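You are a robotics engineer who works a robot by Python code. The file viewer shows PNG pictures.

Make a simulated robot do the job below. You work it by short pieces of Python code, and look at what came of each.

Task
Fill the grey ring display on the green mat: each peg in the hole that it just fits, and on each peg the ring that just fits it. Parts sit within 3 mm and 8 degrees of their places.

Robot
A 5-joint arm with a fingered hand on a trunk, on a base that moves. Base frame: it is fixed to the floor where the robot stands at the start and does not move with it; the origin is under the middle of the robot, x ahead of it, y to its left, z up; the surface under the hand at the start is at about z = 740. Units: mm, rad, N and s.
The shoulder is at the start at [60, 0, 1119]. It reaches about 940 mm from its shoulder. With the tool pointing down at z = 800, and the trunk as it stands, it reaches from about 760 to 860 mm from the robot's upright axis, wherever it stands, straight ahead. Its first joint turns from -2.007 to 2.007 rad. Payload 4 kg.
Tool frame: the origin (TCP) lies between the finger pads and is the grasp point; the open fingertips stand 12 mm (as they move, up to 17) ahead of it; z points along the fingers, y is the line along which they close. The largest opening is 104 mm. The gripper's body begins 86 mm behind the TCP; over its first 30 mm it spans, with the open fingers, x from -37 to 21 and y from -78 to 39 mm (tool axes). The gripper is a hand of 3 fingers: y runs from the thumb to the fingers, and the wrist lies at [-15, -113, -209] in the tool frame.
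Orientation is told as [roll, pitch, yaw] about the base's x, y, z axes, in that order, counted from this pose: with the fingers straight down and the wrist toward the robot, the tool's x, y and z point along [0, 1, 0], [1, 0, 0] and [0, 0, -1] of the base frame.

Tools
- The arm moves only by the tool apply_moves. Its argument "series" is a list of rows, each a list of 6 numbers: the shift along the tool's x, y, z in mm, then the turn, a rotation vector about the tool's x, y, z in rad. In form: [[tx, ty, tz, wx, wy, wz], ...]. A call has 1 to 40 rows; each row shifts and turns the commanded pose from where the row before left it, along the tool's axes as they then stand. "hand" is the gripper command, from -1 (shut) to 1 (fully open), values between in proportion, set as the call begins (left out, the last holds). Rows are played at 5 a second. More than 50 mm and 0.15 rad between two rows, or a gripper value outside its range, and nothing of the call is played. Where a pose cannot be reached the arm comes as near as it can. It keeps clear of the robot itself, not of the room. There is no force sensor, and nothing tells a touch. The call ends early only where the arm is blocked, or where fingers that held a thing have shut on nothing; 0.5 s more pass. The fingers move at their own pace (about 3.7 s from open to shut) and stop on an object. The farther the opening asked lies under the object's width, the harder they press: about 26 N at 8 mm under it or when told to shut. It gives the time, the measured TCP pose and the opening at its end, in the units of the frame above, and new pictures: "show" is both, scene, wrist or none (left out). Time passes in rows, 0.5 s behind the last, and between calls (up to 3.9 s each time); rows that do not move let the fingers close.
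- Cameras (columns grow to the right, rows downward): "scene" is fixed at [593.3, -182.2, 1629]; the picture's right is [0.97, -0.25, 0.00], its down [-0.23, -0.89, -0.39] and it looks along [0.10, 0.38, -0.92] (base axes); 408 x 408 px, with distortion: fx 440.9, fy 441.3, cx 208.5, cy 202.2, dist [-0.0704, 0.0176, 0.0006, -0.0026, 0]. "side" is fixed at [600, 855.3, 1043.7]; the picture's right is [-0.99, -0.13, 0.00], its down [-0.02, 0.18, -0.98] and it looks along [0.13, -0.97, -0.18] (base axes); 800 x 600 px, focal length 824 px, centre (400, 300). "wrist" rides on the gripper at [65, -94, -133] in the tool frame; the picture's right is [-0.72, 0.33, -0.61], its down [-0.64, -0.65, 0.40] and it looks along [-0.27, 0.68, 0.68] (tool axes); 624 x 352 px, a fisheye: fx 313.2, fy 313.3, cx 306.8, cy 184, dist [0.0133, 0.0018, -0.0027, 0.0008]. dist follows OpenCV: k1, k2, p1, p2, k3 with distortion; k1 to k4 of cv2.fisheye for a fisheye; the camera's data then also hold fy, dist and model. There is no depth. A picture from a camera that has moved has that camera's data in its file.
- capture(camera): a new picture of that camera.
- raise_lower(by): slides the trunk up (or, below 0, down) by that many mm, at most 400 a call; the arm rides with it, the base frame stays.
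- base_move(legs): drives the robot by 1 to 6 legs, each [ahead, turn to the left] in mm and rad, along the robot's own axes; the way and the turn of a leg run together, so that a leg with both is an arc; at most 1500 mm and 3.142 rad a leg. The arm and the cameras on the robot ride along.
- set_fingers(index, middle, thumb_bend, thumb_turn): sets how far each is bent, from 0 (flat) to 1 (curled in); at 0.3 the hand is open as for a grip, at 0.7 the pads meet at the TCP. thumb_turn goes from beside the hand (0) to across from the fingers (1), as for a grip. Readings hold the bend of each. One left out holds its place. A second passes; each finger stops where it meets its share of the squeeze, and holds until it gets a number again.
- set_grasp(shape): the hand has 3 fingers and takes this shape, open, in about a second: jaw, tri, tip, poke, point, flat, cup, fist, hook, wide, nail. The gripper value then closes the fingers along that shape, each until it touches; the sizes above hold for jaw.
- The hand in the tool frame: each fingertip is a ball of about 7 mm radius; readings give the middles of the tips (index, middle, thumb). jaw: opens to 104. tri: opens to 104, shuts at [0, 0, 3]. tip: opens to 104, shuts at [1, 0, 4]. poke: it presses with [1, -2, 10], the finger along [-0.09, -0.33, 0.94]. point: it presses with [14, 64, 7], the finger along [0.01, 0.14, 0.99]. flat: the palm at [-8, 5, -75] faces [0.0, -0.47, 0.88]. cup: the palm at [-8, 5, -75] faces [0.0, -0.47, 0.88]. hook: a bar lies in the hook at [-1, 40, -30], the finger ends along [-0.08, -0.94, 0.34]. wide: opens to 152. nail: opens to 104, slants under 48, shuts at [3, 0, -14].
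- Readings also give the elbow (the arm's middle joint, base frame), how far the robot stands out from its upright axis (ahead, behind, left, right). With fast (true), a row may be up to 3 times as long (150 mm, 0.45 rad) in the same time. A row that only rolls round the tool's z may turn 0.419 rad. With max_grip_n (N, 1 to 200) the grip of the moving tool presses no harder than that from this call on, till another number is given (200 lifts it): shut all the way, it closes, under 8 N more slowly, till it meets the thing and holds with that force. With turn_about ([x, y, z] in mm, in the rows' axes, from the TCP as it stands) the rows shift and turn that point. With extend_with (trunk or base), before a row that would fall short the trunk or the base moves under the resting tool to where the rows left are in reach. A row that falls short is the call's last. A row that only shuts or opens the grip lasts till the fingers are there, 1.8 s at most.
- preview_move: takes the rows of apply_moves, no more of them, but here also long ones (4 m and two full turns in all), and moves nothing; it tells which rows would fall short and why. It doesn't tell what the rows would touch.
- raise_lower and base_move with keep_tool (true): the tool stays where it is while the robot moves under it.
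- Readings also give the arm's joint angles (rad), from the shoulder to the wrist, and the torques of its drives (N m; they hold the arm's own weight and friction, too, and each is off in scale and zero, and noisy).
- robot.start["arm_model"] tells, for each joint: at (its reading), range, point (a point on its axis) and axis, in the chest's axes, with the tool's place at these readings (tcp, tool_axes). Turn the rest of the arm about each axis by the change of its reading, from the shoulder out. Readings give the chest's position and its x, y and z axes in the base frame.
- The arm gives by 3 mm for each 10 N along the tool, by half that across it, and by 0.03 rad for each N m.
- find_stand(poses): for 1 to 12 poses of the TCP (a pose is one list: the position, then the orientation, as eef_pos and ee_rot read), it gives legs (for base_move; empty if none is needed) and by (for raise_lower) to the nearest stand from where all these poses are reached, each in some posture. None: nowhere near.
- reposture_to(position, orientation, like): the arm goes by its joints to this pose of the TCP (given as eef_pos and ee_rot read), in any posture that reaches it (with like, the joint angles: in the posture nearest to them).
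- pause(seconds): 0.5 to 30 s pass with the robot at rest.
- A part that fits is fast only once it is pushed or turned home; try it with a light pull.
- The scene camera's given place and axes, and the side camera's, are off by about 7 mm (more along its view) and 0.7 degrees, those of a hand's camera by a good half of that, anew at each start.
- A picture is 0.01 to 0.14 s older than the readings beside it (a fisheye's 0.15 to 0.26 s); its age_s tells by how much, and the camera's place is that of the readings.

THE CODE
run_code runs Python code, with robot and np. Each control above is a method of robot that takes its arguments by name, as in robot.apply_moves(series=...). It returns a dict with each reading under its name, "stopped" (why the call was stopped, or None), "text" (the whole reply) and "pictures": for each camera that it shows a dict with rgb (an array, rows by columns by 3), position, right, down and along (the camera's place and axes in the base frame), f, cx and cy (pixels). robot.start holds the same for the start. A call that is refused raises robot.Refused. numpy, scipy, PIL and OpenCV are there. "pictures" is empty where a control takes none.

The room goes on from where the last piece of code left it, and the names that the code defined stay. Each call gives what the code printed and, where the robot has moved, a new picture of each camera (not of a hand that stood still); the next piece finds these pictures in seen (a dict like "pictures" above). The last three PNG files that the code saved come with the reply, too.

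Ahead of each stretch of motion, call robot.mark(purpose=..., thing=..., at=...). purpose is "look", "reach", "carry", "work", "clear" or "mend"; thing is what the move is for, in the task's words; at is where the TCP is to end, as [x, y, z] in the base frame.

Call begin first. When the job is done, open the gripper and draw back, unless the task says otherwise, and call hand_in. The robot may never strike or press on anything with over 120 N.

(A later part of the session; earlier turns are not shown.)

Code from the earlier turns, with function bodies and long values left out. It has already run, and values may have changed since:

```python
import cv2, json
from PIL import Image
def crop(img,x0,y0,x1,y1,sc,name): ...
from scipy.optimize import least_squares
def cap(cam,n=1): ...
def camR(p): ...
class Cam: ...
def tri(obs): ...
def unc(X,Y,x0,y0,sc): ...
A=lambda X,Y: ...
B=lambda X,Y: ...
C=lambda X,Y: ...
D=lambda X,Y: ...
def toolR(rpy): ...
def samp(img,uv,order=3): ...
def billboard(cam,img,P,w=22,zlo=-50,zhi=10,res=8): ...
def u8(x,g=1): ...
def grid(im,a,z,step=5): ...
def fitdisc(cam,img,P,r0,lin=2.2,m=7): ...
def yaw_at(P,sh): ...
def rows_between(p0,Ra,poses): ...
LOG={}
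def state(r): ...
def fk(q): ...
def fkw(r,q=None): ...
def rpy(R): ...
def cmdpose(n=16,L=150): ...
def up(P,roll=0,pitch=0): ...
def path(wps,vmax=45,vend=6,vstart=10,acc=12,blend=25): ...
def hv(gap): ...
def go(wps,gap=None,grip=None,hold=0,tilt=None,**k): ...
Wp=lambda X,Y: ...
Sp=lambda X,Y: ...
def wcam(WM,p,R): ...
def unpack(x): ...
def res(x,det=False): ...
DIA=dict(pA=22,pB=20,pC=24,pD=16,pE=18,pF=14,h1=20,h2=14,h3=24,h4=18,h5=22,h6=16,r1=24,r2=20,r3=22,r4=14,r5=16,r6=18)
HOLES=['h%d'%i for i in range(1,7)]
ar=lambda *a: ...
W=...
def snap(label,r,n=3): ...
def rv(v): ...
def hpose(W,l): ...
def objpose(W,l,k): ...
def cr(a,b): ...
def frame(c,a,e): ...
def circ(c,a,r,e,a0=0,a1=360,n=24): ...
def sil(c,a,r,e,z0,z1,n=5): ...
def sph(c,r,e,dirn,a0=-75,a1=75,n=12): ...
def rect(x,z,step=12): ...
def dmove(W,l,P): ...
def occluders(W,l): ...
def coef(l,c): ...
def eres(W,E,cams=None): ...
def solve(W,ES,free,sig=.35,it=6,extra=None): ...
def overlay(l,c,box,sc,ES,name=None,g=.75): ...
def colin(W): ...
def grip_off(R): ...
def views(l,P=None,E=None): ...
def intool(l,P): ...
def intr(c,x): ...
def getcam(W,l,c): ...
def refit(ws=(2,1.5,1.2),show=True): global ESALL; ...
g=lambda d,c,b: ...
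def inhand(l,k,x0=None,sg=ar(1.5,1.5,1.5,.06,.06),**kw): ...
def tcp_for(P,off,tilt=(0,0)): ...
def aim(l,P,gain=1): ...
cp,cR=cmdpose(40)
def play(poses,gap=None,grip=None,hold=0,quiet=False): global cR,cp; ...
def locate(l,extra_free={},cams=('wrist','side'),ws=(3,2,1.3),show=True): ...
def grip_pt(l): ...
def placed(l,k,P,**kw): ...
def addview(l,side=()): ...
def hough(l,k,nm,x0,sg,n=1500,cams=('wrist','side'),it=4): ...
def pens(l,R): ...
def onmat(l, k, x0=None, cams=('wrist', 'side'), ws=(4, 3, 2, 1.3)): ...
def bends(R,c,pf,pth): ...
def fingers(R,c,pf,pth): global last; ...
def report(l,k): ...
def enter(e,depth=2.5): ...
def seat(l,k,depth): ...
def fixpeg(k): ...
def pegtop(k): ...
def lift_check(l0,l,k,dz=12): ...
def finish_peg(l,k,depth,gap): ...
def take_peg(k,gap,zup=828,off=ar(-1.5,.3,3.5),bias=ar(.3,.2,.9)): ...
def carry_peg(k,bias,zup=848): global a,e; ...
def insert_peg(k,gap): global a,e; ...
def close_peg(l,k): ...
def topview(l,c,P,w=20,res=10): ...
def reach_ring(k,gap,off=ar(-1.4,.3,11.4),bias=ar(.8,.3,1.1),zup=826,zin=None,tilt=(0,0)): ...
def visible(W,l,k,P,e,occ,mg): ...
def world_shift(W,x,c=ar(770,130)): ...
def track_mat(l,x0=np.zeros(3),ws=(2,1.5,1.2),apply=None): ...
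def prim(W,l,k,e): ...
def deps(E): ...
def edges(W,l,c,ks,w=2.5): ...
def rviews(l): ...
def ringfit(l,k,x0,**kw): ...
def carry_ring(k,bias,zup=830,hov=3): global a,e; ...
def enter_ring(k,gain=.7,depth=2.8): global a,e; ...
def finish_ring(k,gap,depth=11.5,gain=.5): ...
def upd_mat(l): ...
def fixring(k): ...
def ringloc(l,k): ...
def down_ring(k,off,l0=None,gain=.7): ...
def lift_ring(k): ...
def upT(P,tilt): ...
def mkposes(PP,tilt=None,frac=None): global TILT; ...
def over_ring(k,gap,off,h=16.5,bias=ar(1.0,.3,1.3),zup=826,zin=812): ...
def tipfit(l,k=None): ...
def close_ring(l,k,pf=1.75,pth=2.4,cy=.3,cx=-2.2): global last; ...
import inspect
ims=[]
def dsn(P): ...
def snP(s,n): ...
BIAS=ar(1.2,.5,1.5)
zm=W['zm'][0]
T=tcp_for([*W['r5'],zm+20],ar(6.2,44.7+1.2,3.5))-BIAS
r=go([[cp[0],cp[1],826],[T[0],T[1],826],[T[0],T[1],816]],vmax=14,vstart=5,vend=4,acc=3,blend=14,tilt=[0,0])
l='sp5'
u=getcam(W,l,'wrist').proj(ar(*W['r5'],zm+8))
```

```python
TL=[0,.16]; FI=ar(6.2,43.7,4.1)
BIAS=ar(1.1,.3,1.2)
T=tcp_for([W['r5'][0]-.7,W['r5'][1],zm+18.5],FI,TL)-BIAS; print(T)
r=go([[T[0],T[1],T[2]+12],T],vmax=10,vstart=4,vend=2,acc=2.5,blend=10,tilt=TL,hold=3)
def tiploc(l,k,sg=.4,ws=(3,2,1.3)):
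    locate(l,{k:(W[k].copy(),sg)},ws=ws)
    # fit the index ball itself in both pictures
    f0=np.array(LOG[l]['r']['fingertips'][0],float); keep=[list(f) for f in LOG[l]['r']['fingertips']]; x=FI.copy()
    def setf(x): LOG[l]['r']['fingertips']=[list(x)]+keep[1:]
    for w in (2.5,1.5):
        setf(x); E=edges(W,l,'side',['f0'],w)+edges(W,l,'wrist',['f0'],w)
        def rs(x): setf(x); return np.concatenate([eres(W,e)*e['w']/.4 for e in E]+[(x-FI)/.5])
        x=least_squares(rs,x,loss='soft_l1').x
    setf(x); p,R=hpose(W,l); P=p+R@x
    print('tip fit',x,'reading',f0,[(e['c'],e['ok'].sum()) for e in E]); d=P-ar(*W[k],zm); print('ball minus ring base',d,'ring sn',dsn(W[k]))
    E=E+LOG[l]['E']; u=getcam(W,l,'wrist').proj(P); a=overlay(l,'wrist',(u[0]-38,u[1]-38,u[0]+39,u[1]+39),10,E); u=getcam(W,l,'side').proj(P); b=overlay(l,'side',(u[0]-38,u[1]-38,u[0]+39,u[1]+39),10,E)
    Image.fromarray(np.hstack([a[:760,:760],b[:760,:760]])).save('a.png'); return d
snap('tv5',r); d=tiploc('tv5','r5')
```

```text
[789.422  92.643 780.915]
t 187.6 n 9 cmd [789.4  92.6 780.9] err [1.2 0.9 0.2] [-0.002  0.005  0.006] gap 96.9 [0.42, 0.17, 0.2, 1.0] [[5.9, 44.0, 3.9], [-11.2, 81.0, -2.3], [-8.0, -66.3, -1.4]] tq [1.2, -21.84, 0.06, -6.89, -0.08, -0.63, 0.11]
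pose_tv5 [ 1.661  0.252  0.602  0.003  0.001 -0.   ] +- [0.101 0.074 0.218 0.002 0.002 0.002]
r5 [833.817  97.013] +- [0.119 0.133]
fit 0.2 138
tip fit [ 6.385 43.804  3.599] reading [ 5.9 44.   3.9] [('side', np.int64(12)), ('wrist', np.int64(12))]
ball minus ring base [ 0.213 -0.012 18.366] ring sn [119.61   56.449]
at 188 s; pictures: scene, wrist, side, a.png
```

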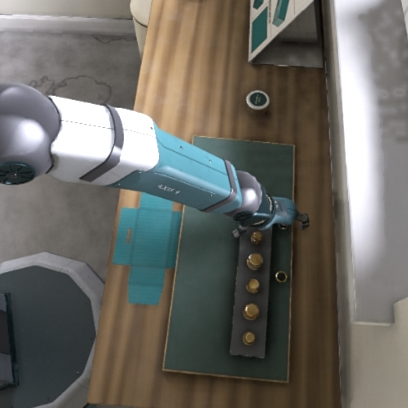

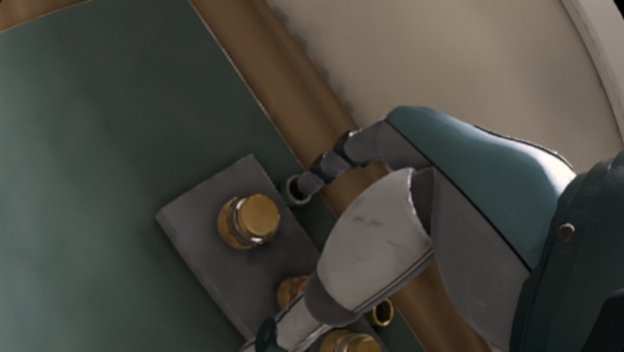

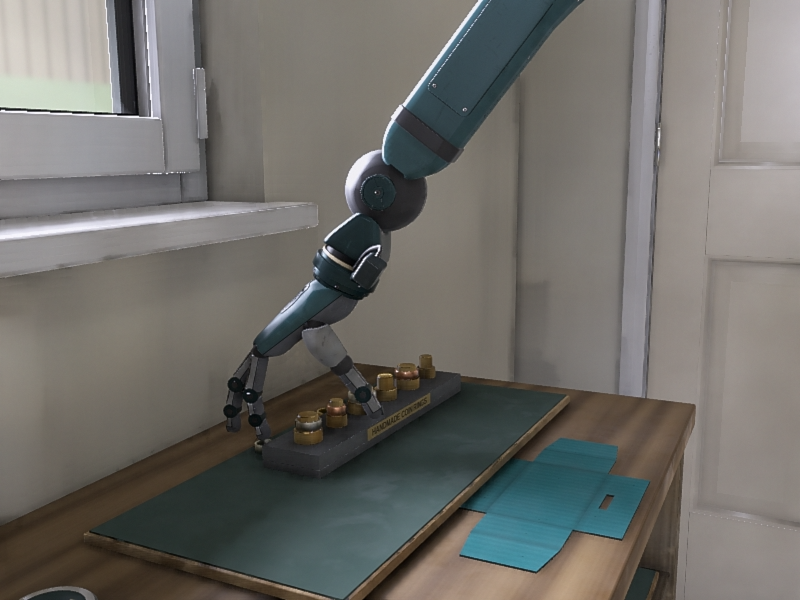

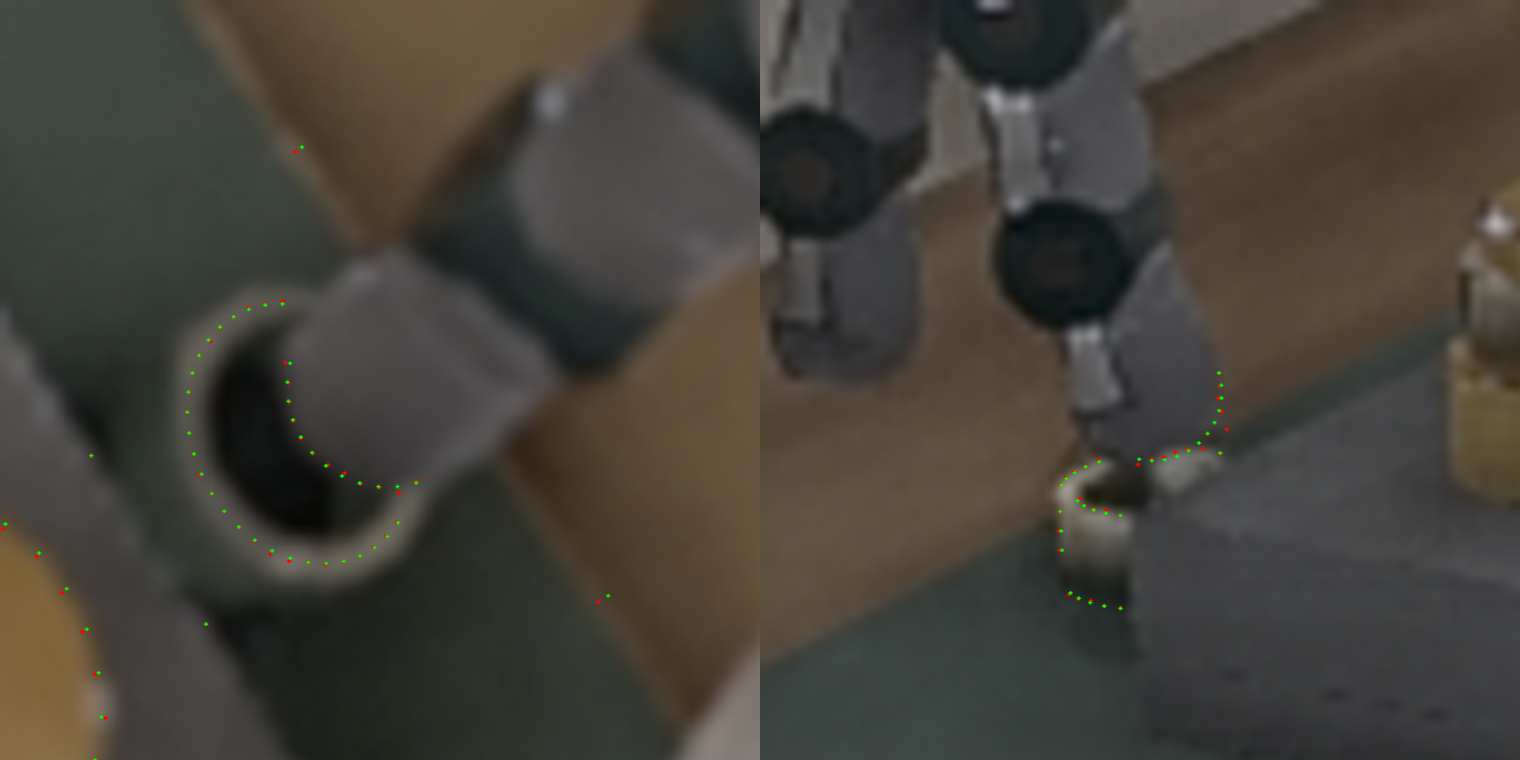

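```python
r=go([cp+[-.5,0,-4],cp+[-1.1,0,-9.4]],vmax=3,vstart=2.5,vend=1.2,acc=1,hold=3,blend=2)
snap('ti5',r); d=tiploc('ti5','r5',sg=1)
```

```text
t 189.1 n 7 cmd [788.3  92.6 771.5] err [1.8 0.9 0.1] [-0.002  0.005  0.006] gap 96.9 [0.42, 0.17, 0.2, 1.0] [[5.9, 44.0, 3.9], [-11.2, 81.0, -2.3], [-8.0, -66.3, -1.4]] tq [1.34, -21.53, 0.15, -6.49, -0.08, -0.59, 0.09]
pose_ti5 [1.355 0.704 1.912 0.001 0.001 0.002] +- [0.094 0.078 0.189 0.001 0.002 0.001]
r5 [833.408  97.538] +- [0.177 0.156]
fit 0.25 128
tip fit [ 5.487 43.355  4.195] reading [ 5.9 44.   3.9] [('wrist', np.int64(1))]
ball minus ring base [-1.382 -0.905  9.725] ring sn [119.954  55.879]
at 189 s; pictures: scene, wrist, side, a.png
```

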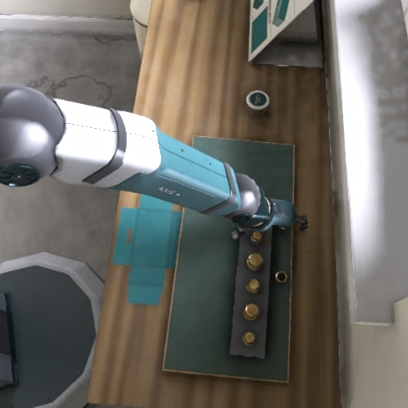

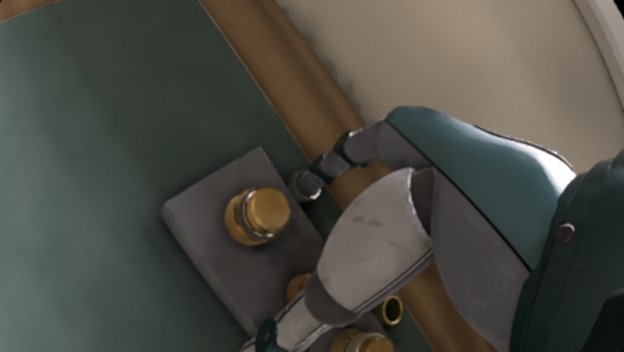

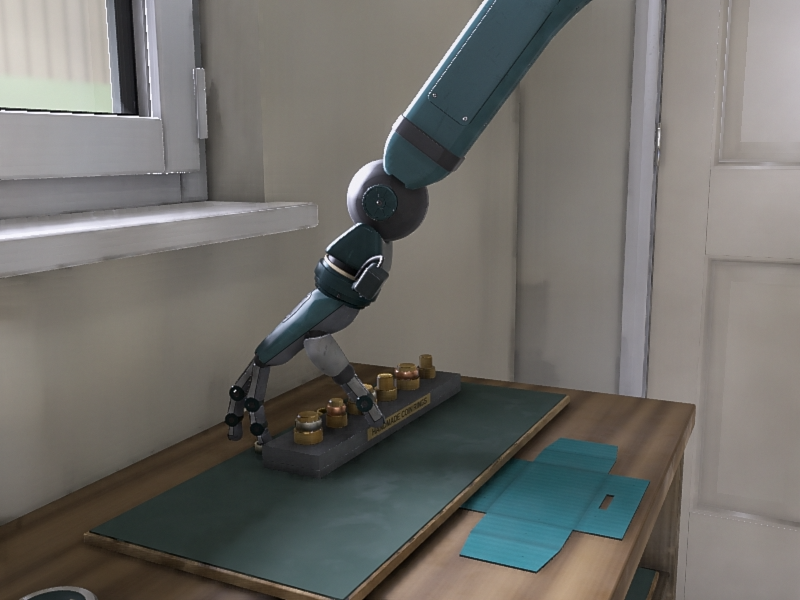

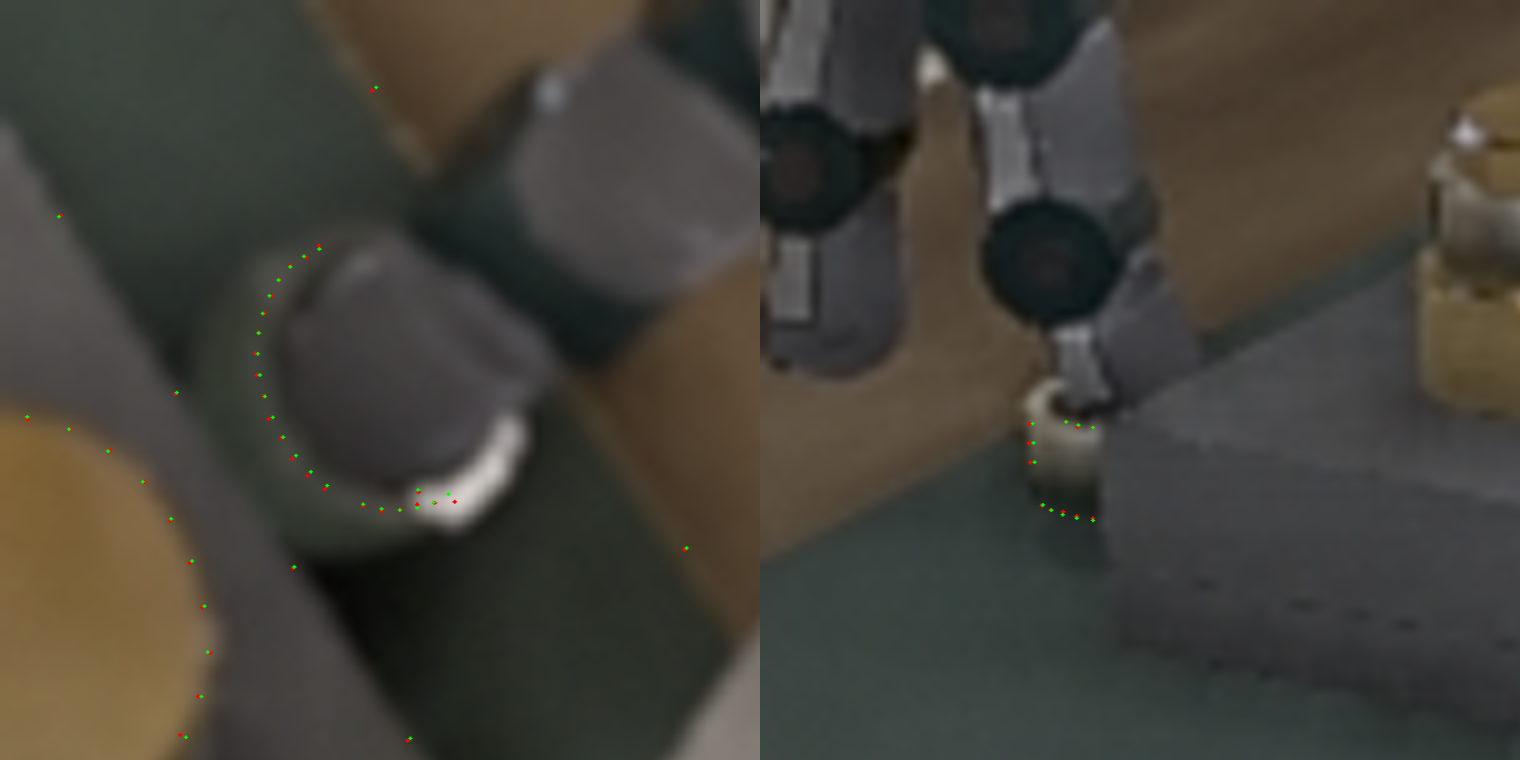

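```python
FI=ar(6.1,43.7,3.9)
THS=[((-7,-66,-1.5),8.4),((-4,-58,-23),10),((1,-43,-52),12),((3,-33,-72),19),((3,-28,-88),19)]
def clear_of(p,R,ch):
    m=1e9
    for (a,ra),(b,rb) in zip(ch[:-1],ch[1:]):
        for t in np.linspace(0,1,8):
            c=p+R@((1-t)*np.array(a)+t*np.array(b)); rr=(1-t)*ra+t*rb; s,n=dsn(c)
            m=min(m,np.linalg.norm([max(abs(s)-155.3,0),max(abs(n)-32.4,0),max(c[2]-774.7,0)])-rr)
            for h in HOLES:
                q=np.linalg.norm(c[:2]-W[h]); m=min(m,np.hypot(max(q-DIA[h]/2,0),max(c[2]-800.7,0))-rr,np.hypot(max(q-DIA[h]/2-3.5,0),max(c[2]-796,0))-rr)
    return m
def slide_poses(sn,tl1,vmax=9,frac=.5):
    global cp
    B0=cp+cR@FI; keep=cp.copy(); t0=rpy(cR)[1]; cp=B0
    try: BB=path([np.r_[snP(*q),B0[2]] for q in sn],vmax=vmax,vstart=2,vend=2,acc=2,blend=20)
    finally: cp=keep
    out=[]
    for i,B_ in enumerate(BB):
        tl=[0,t0+(tl1-t0)*min(1,(i+1)/len(BB)/frac)]; T=tcp_for(B_,FI,tl); out.append((T,upT(T,tl)))
    return out
print(dsn(cp+cR@FI))
PS=slide_poses([(150,49),(188,48)],.22,frac=.7); cl=[round(clear_of(p+ar(1.4,.5,1),R,THS),1) for p,R in PS]; print(cl)
if min(cl)>5:
    robot.mark(purpose='work',thing='16 mm ring',at=[float(v) for v in PS[-1][0].round()]); TILT=[0,.22]
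    r=play(PS,hold=3); W['r5']=(cp+cR@FI)[:2]+ar(1.4,-1); snap('ts5',r); d=tiploc('ts5','r5',sg=3,ws=(3,2.5,2,1.3))
```

```text
[118.11   54.124]
[np.float64(6.7), np.float64(7.4), np.float64(8.3), np.float64(9.2), np.float64(10.0), np.float64(10.5), np.float64(11.0), np.float64(11.2), np.float64(11.0), np.float64(10.9), np.float64(10.8)]
t 192.1 n 14 cmd [808.9 155.9 774. ] err [ 1.3  1.1 -0.3] [ 0.001  0.004 -0.001] gap 97.7 [0.41, 0.17, 0.2, 1.0] [[5.8, 45.4, 4.5], [-11.2, 81.0, -2.3], [-8.0, -66.3, -1.4]] tq [1.11, -22.02, 0.07, -7.88, -0.09, -0.49, 0.1]
pose_ts5 [ 0.783 -0.413  1.56   0.     0.    -0.   ] +- [0.719 0.523 0.703 0.003 0.003 0.003]
r5 [852.991 160.558] +- [0.335 0.52 ]
fit 0.35 33
tip fit [ 5.681 44.541  4.06 ] reading [ 5.8 45.4  4.5] [('side', np.int64(2)), ('wrist', np.int64(1))]
ball minus ring base [-0.989  2.522  9.316] ring sn [185.807  51.602]
at 192 s; pictures: scene, wrist, side, a.png
```

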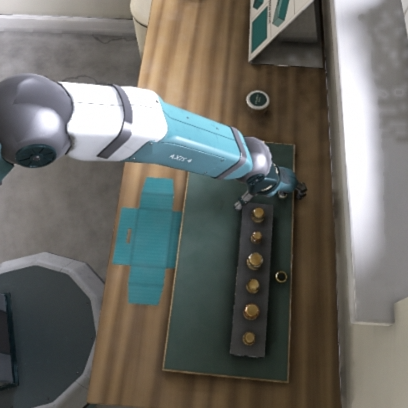

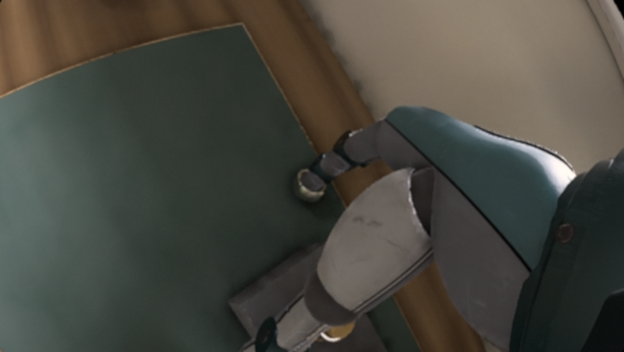

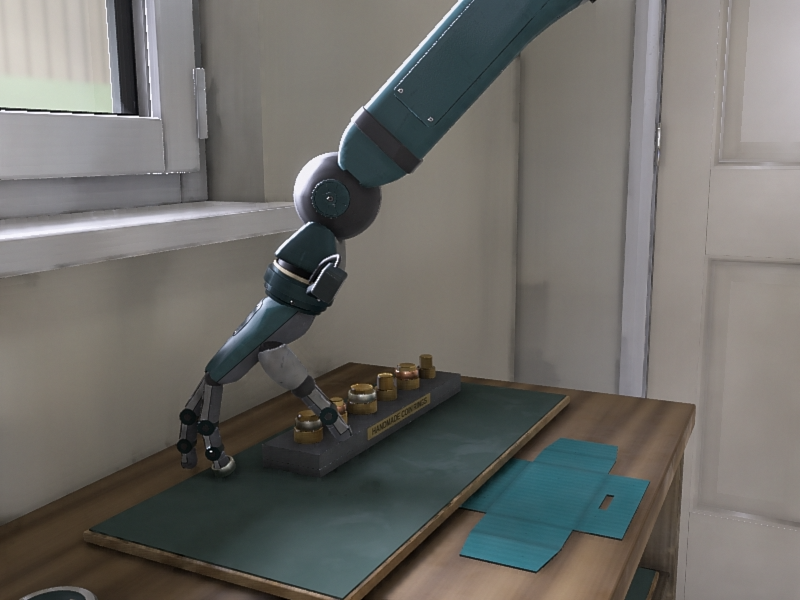

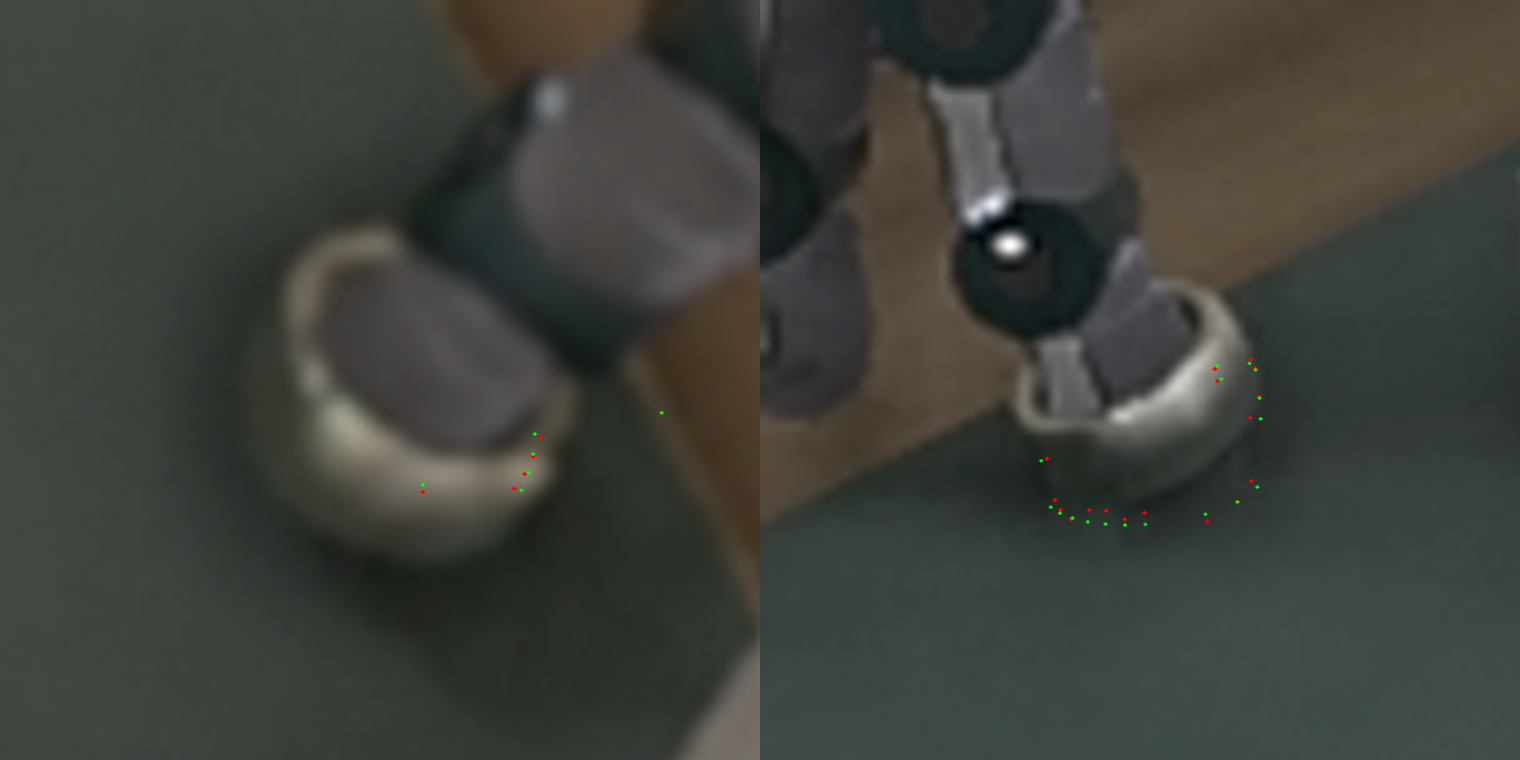

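```python
dr=ar(.81,.59,0)
robot.mark(purpose='clear',thing='16 mm ring',at=[float(v) for v in (cp-4*dr+[0,0,13]).round()])
r=play(mkposes([cp-a*dr+[0,0,z] for a,z in [(1.2,.3),(2.6,.9),(3.8,2),(4.2,4),(4.2,6.5),(4,9.5),(4,13)]]),hold=3)
W['r5']=(cp+cR@FI)[:2]+ar(1.4,0); snap('tu5',r); d=tiploc('tu5','r5',sg=3,ws=(3,2.5,2,1.3))
```

```text
t 194.5 n 10 cmd [805.7 153.6 787. ] err [ 0.5  0.5 -0.5] [0.001 0.004 0.003] gap 97.7 [0.41, 0.17, 0.2, 1.0] [[5.8, 45.4, 4.5], [-11.2, 81.0, -2.3], [-8.0, -66.3, -1.4]] tq [1.29, -21.86, 0.14, -8.0, -0.02, -0.46, 0.01]
pose_tu5 [1.011 0.26  0.689 0.    0.001 0.   ] +- [0.222 0.216 0.406 0.003 0.003 0.002]
r5 [851.559 162.893] +- [0.111 0.143]
fit 0.19 104
tip fit [ 7.248 43.958  3.362] reading [ 5.8 45.4  4.5] [('side', np.int64(12)), ('wrist', np.int64(12))]
ball minus ring base [-3.034 -0.072 22.234] ring sn [187.475  49.428]
at 195 s; pictures: scene, wrist, side, a.png
```

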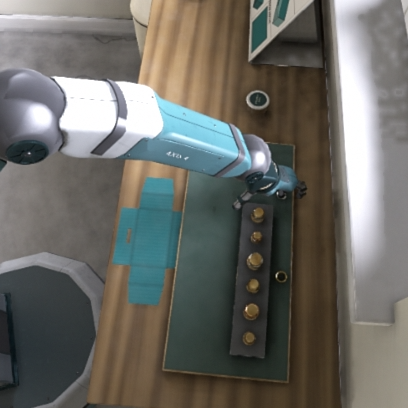

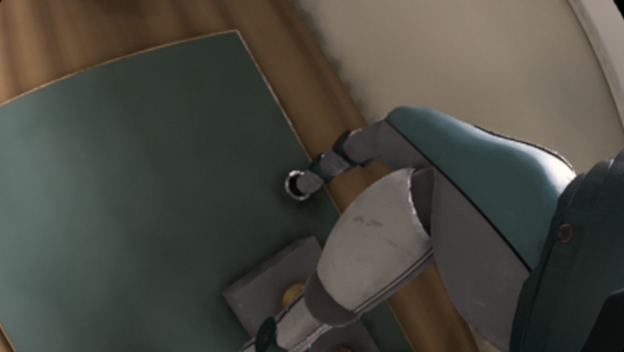

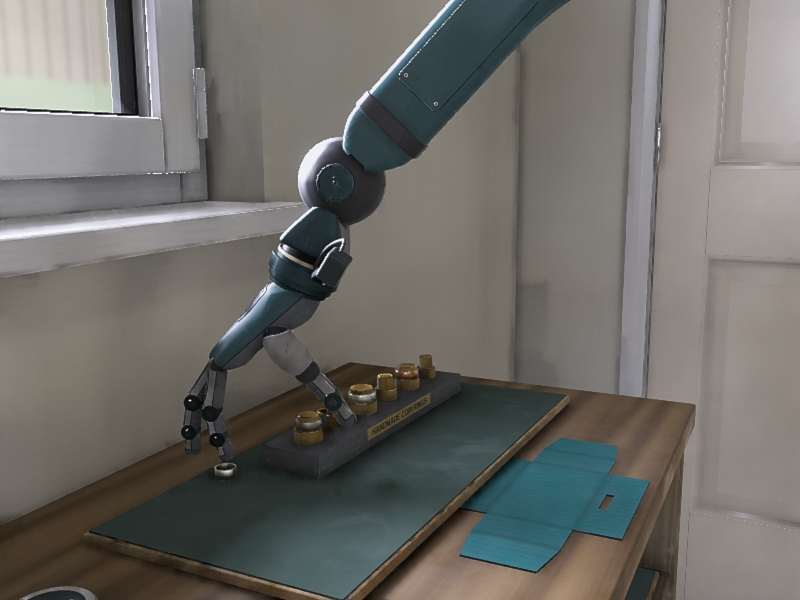

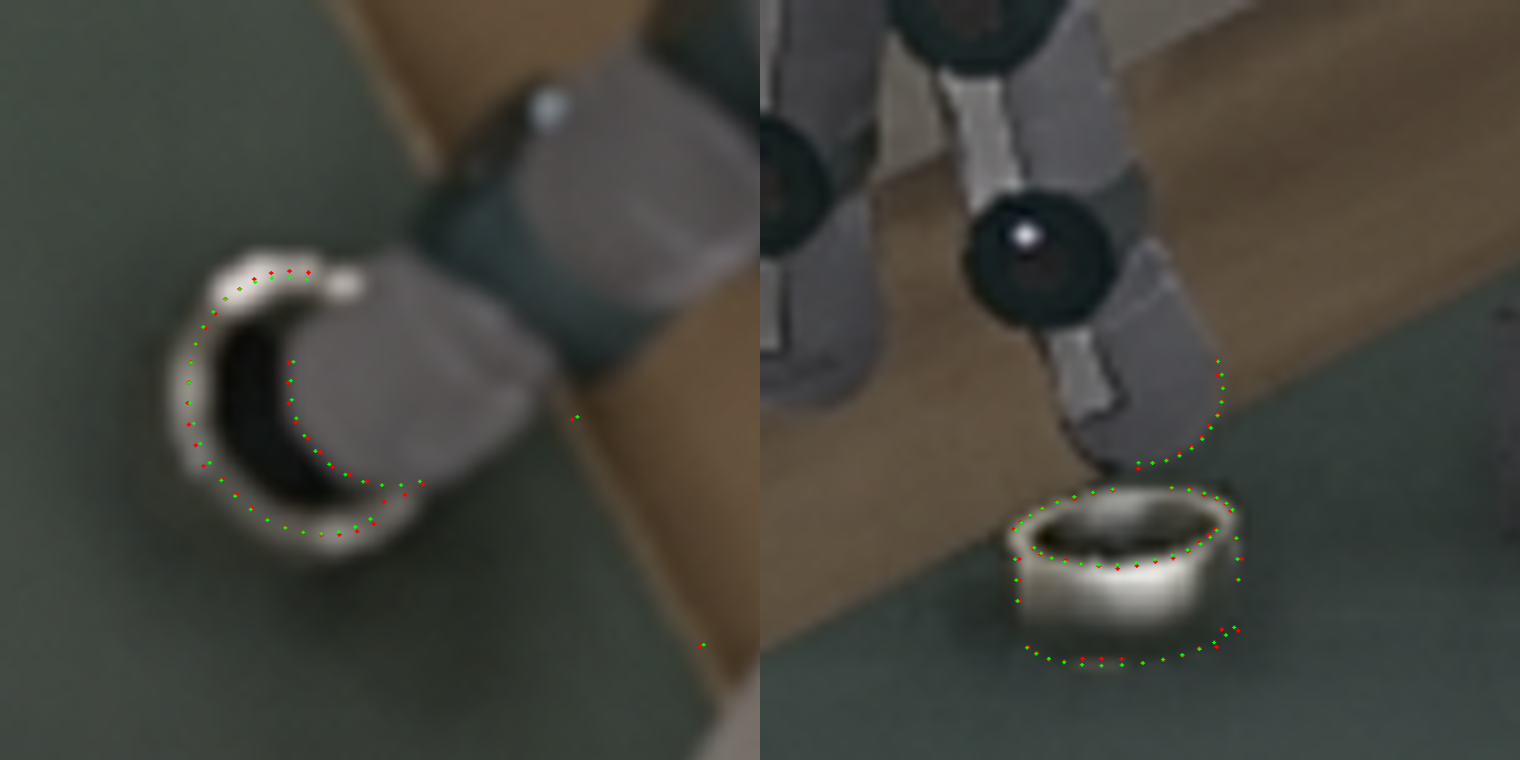

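```python
off=ar(-2.3,0,12.5); BIAS=ar(1.0,.3,1.3)
def thumb_ch(y):
    f=np.clip((-y-23)/43,0,1); a=[((0,-23,3),8.4),((0,-31,-18),10),((3,-37,-52),13),((3,-28,-80),18)]; b=THS[:4]
    return [((1-f)*np.array(p)+f*np.array(q),r1) for (p,r1),(q,_) in zip(a,b)]
def regrip_over(k,gap,dry=False,zup=816):
    T=tcp_for([*W[k],zm],[off[0],off[1],16.5])-BIAS
    PS=mkposes(path([[cp[0]+4,cp[1]+3,zup],[T[0],T[1],zup-8],T],vmax=9,vstart=5,vend=3,acc=2.5,blend=20),[0,0])
    cl=[min(clear_of(p,R,thumb_ch(min(-23,-66+v*.2*(i+2)))) for v in (10,16,25)) for i,(p,R) in enumerate(PS)]; print(np.round(cl))
    if dry or min(cl)<5: return
    robot.mark(purpose='reach',thing='%d mm ring'%DIA[k],at=[float(v) for v in (T-[0,0,3.5]).round()])
    r=play(PS,gap=gap,grip=8,hold=3); snap('ov'+k,r); c=ringloc('ov'+k,k); tipfit('ov'+k,k); return c
regrip_over('r5',27)
```

```text
[19. 18. 19. 18. 18. 17. 16. 17. 14.  8.  5.  6.  7.]
t 197.8 n 16 cmd [850.4 164.9 767.8] err [ 0.9  1.5 -0.2] [0.    0.005 0.002] gap 28.5 [0.6, 0.6, 0.59, 1.0] [[4.7, 20.9, 3.1], [-10.9, 20.8, 3.9], [0.0, -21.1, 3.3]] tq [0.95, -23.26, 0.4, -7.87, -0.13, -0.59, 0.03]
pose_ovr5 [1.013 0.625 1.04  0.001 0.001 0.   ] +- [0.39  0.26  0.491 0.003 0.003 0.003]
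r5 [851.538 162.875] +- [0.112 0.139]
fit 0.27 85
ring in tool [-2.661 -0.038 16.236]
with tips [1.528 0.426 0.559 0.001 0.003 0.001] [-2.444 -0.44  15.758]
at 198 s; pictures: scene, wrist, side, a.png
```

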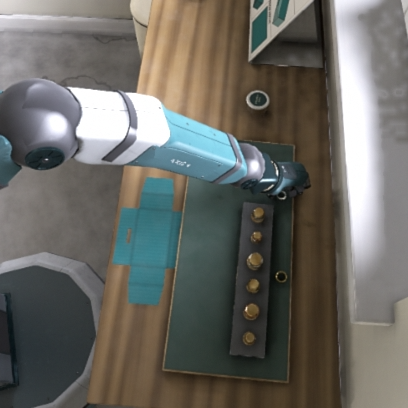

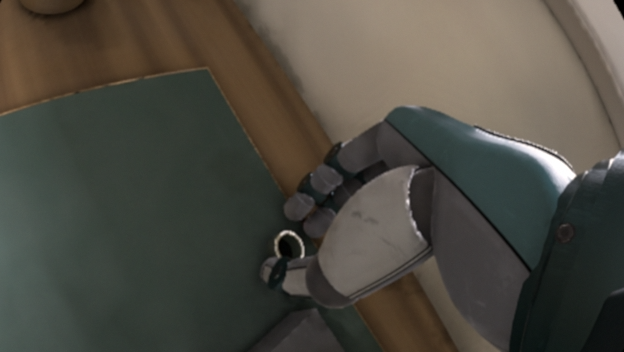

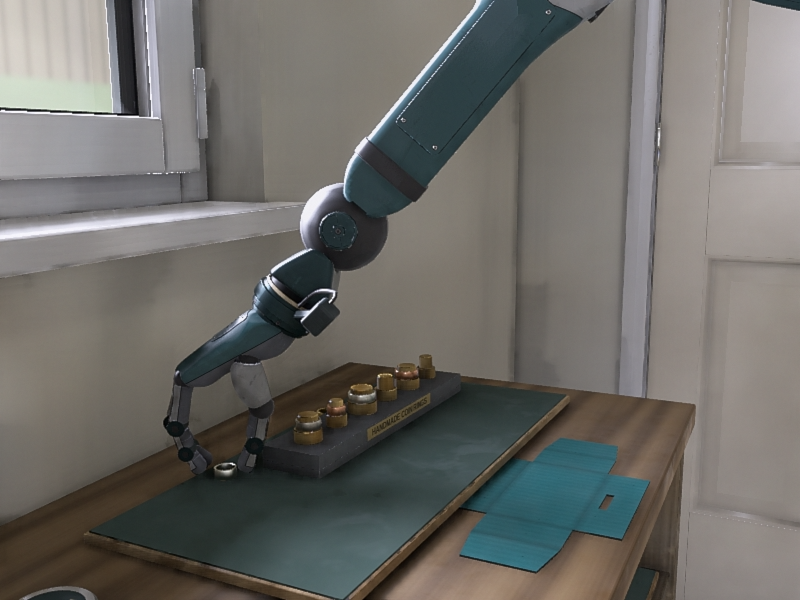

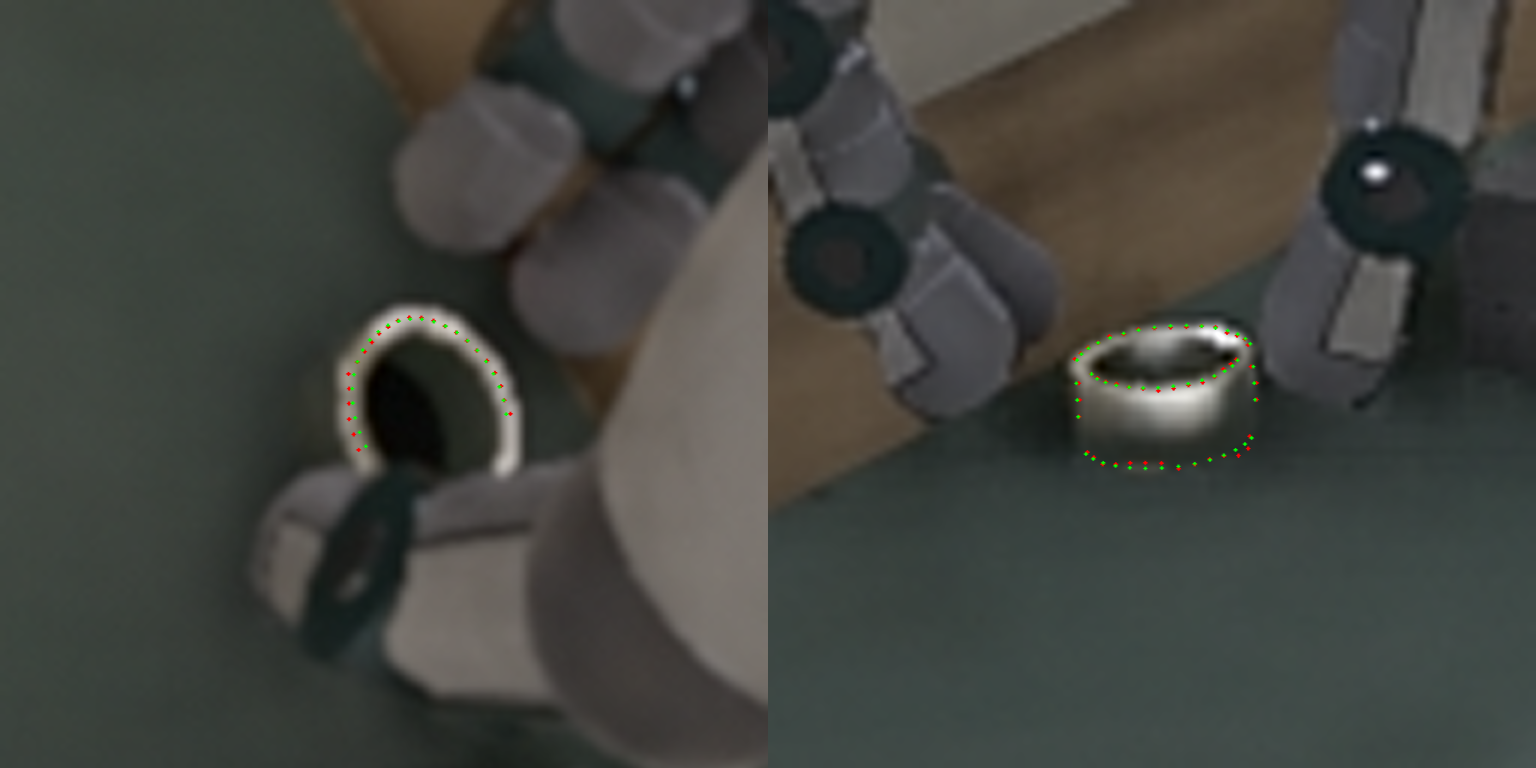

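```python
down_ring('r5',ar(-2.3,0,12.4),gain=.5); tipfit('atr5','r5')
for k in ['r4','r3','r1']: print(k,W['hand_g'+k],W['hand_l'+k],LOG['g'+k]['r']['fingertips'],LOG['at'+k]['r']['joint torques'], intool('at'+k,[*W[k],zm]))
```

```text
t 198.9 n 5 cmd [850.2 164.8 764.4] err [1.4 1.3 0.3] [0.    0.005 0.002] gap 28.5 [0.6, 0.6, 0.59, 1.0] [[4.7, 20.9, 3.1], [-10.9, 20.8, 3.9], [0.0, -21.1, 3.3]] tq [1.45, -22.86, 0.33, -8.05, -0.06, -0.61, 0.14]
pose_atr5 [1.879 0.571 1.14  0.001 0.002 0.001] +- [0.375 0.262 0.488 0.003 0.003 0.003]
r5 [851.68  162.799] +- [0.112 0.137]
fit 0.21 91
ring in tool [-2.565 -0.535 12.98 ]
with tips [1.704 0.698 1.333 0.    0.005 0.002] [-2.655 -0.359 13.175]
r4 [-1.632  0.267 11.65  -0.006 -0.052] [-0.231  1.167 12.52  -0.009  0.035] [[4.8, 13.1, 3.6], [-11.0, 12.1, 4.2], [0.5, -16.8, 3.7]] [1.35, -22.53, 0.52, -7.23, 0.0, -0.47, 0.1] [-1.802  0.653 12.696]
r3 [-1.861  0.042 10.768 -0.004 -0.018] [-1.425  1.026 11.382 -0.036 -0.007] [[6.2, 17.2, 4.2], [-9.6, 16.9, 4.3], [-0.5, -20.2, 3.9]] [1.09, -22.02, -0.06, -7.27, -0.05, -0.65, 0.15] [-1.985  0.722 12.202]
r1 [-2.95  -0.827 12.429  0.    -0.03 ] [-2.786 -0.921 13.057  0.019 -0.044] [[4.9, 16.7, 4.6], [-12.3, 16.7, 4.0], [-0.9, -21.1, 3.8]] [1.36, -23.51, -0.07, -7.59, -0.1, -0.64, 0.12] [-2.222 -0.648 12.29 ]
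at 199 s; pictures: scene, wrist, side, a.png
```

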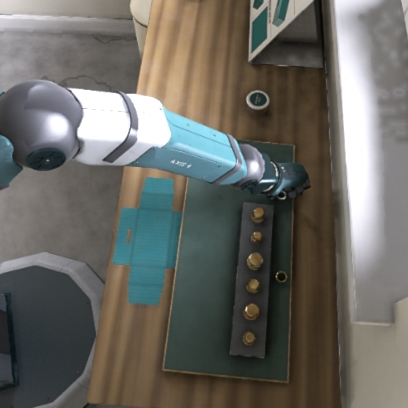

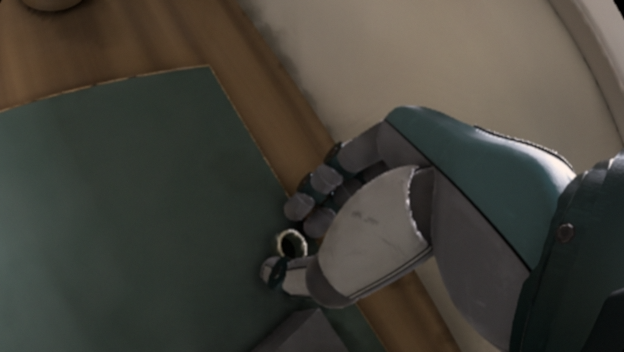

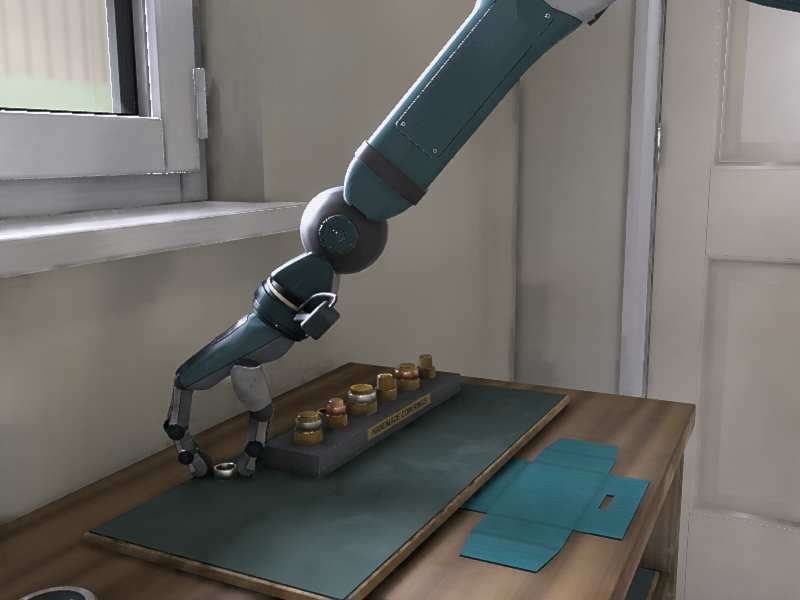

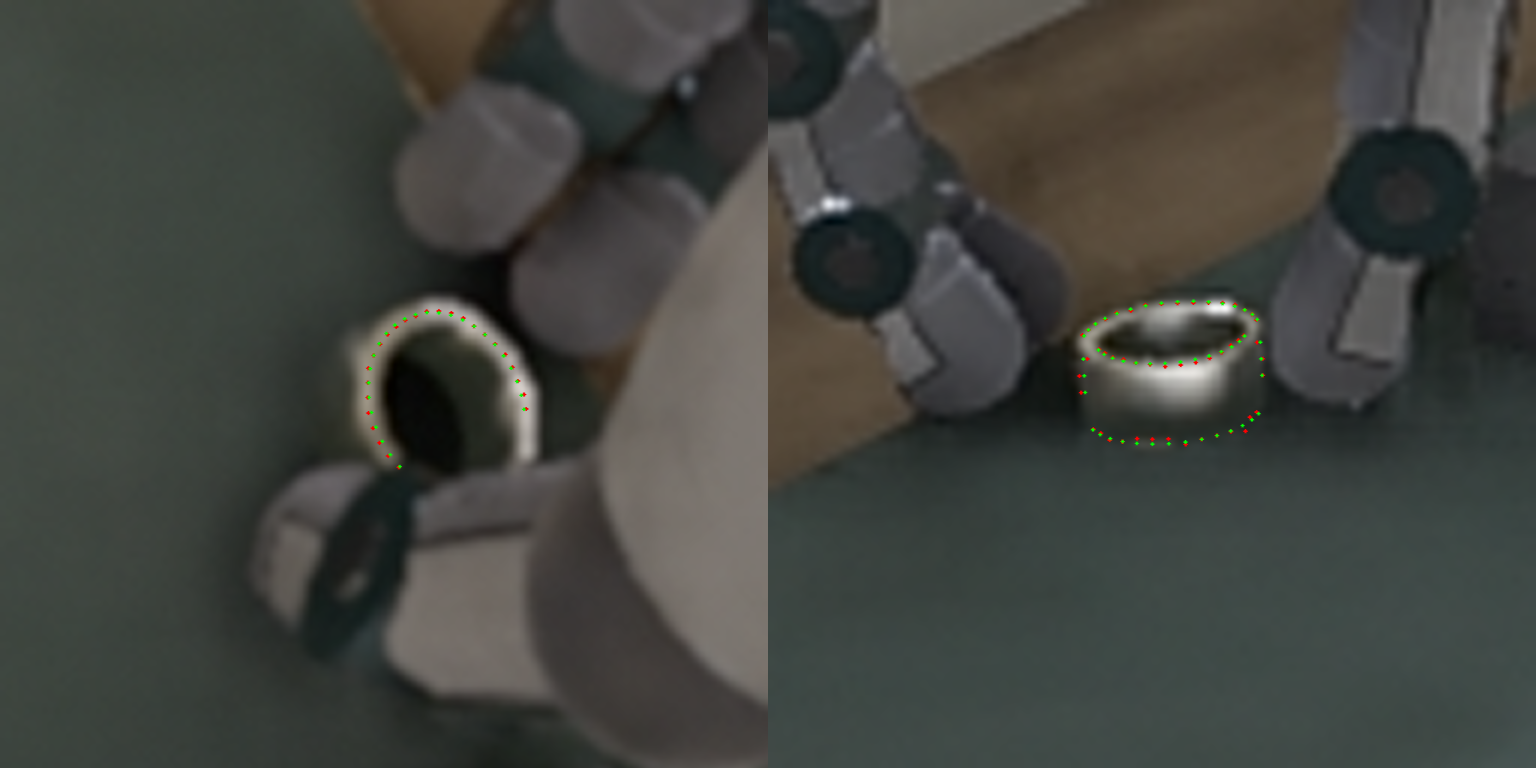

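```python
r=play(mkposes([cp+[0,0,-.7]]))
W['pose_atr5'][2]-=.7
close_ring('atr5','r5')
W['pose_atr5'][2]+=.7
```

```text
t 199.3 n 1 cmd [850.2 164.8 763.7] err [1.5 1.5 0.2] [0.    0.005 0.002] gap 28.5 [0.6, 0.6, 0.59, 1.0] [[4.7, 20.9, 3.1], [-10.9, 20.8, 3.9], [0.0, -21.1, 3.3]] tq [1.26, -22.17, -0.27, -7.65, -0.01, -0.71, 0.11]
t 200.6 want y [ 12.7  12.3 -15.9] got [[6.1, 14.6, 3.9], [-11.7, 13.7, 4.4], [0.1, -17.5, 2.5]] [0.65, 0.65, 0.64, 1.0] 15.8 None tq [1.06, -22.81, 0.41, -6.83, -0.05, -0.43, 0.11]
t 202.3 n 8 cmd [850.2 164.8 764.5] err [ 1.3  1.6 -0.8] [0.    0.005 0.002] gap 15.3 [0.65, 0.64, 0.65, 1.0] [[6.1, 14.6, 3.9], [-9.8, 13.2, 3.4], [-0.2, -16.2, 2.9]] tq [1.08, -22.88, -0.14, -8.13, -0.06, -0.68, 0.07]
pose_gr5 [2.045 0.557 1.728 0.    0.001 0.   ] +- [0.386 0.387 0.479 0.003 0.003 0.003]
hand_gr5 [-2.194  0.396 12.379 -0.016 -0.044] +- [0.233 0.354 0.443 0.012 0.015]
fit 0.2 79
height 7.7 pen 0.1 angle 60
height 8.5 pen 1.8 angle 120
height 10.2 pen 2.0 angle -82
[-2.654 -0.362 12.475  0.     0.   ]
at 202 s; pictures: scene, wrist, side, a.png
```

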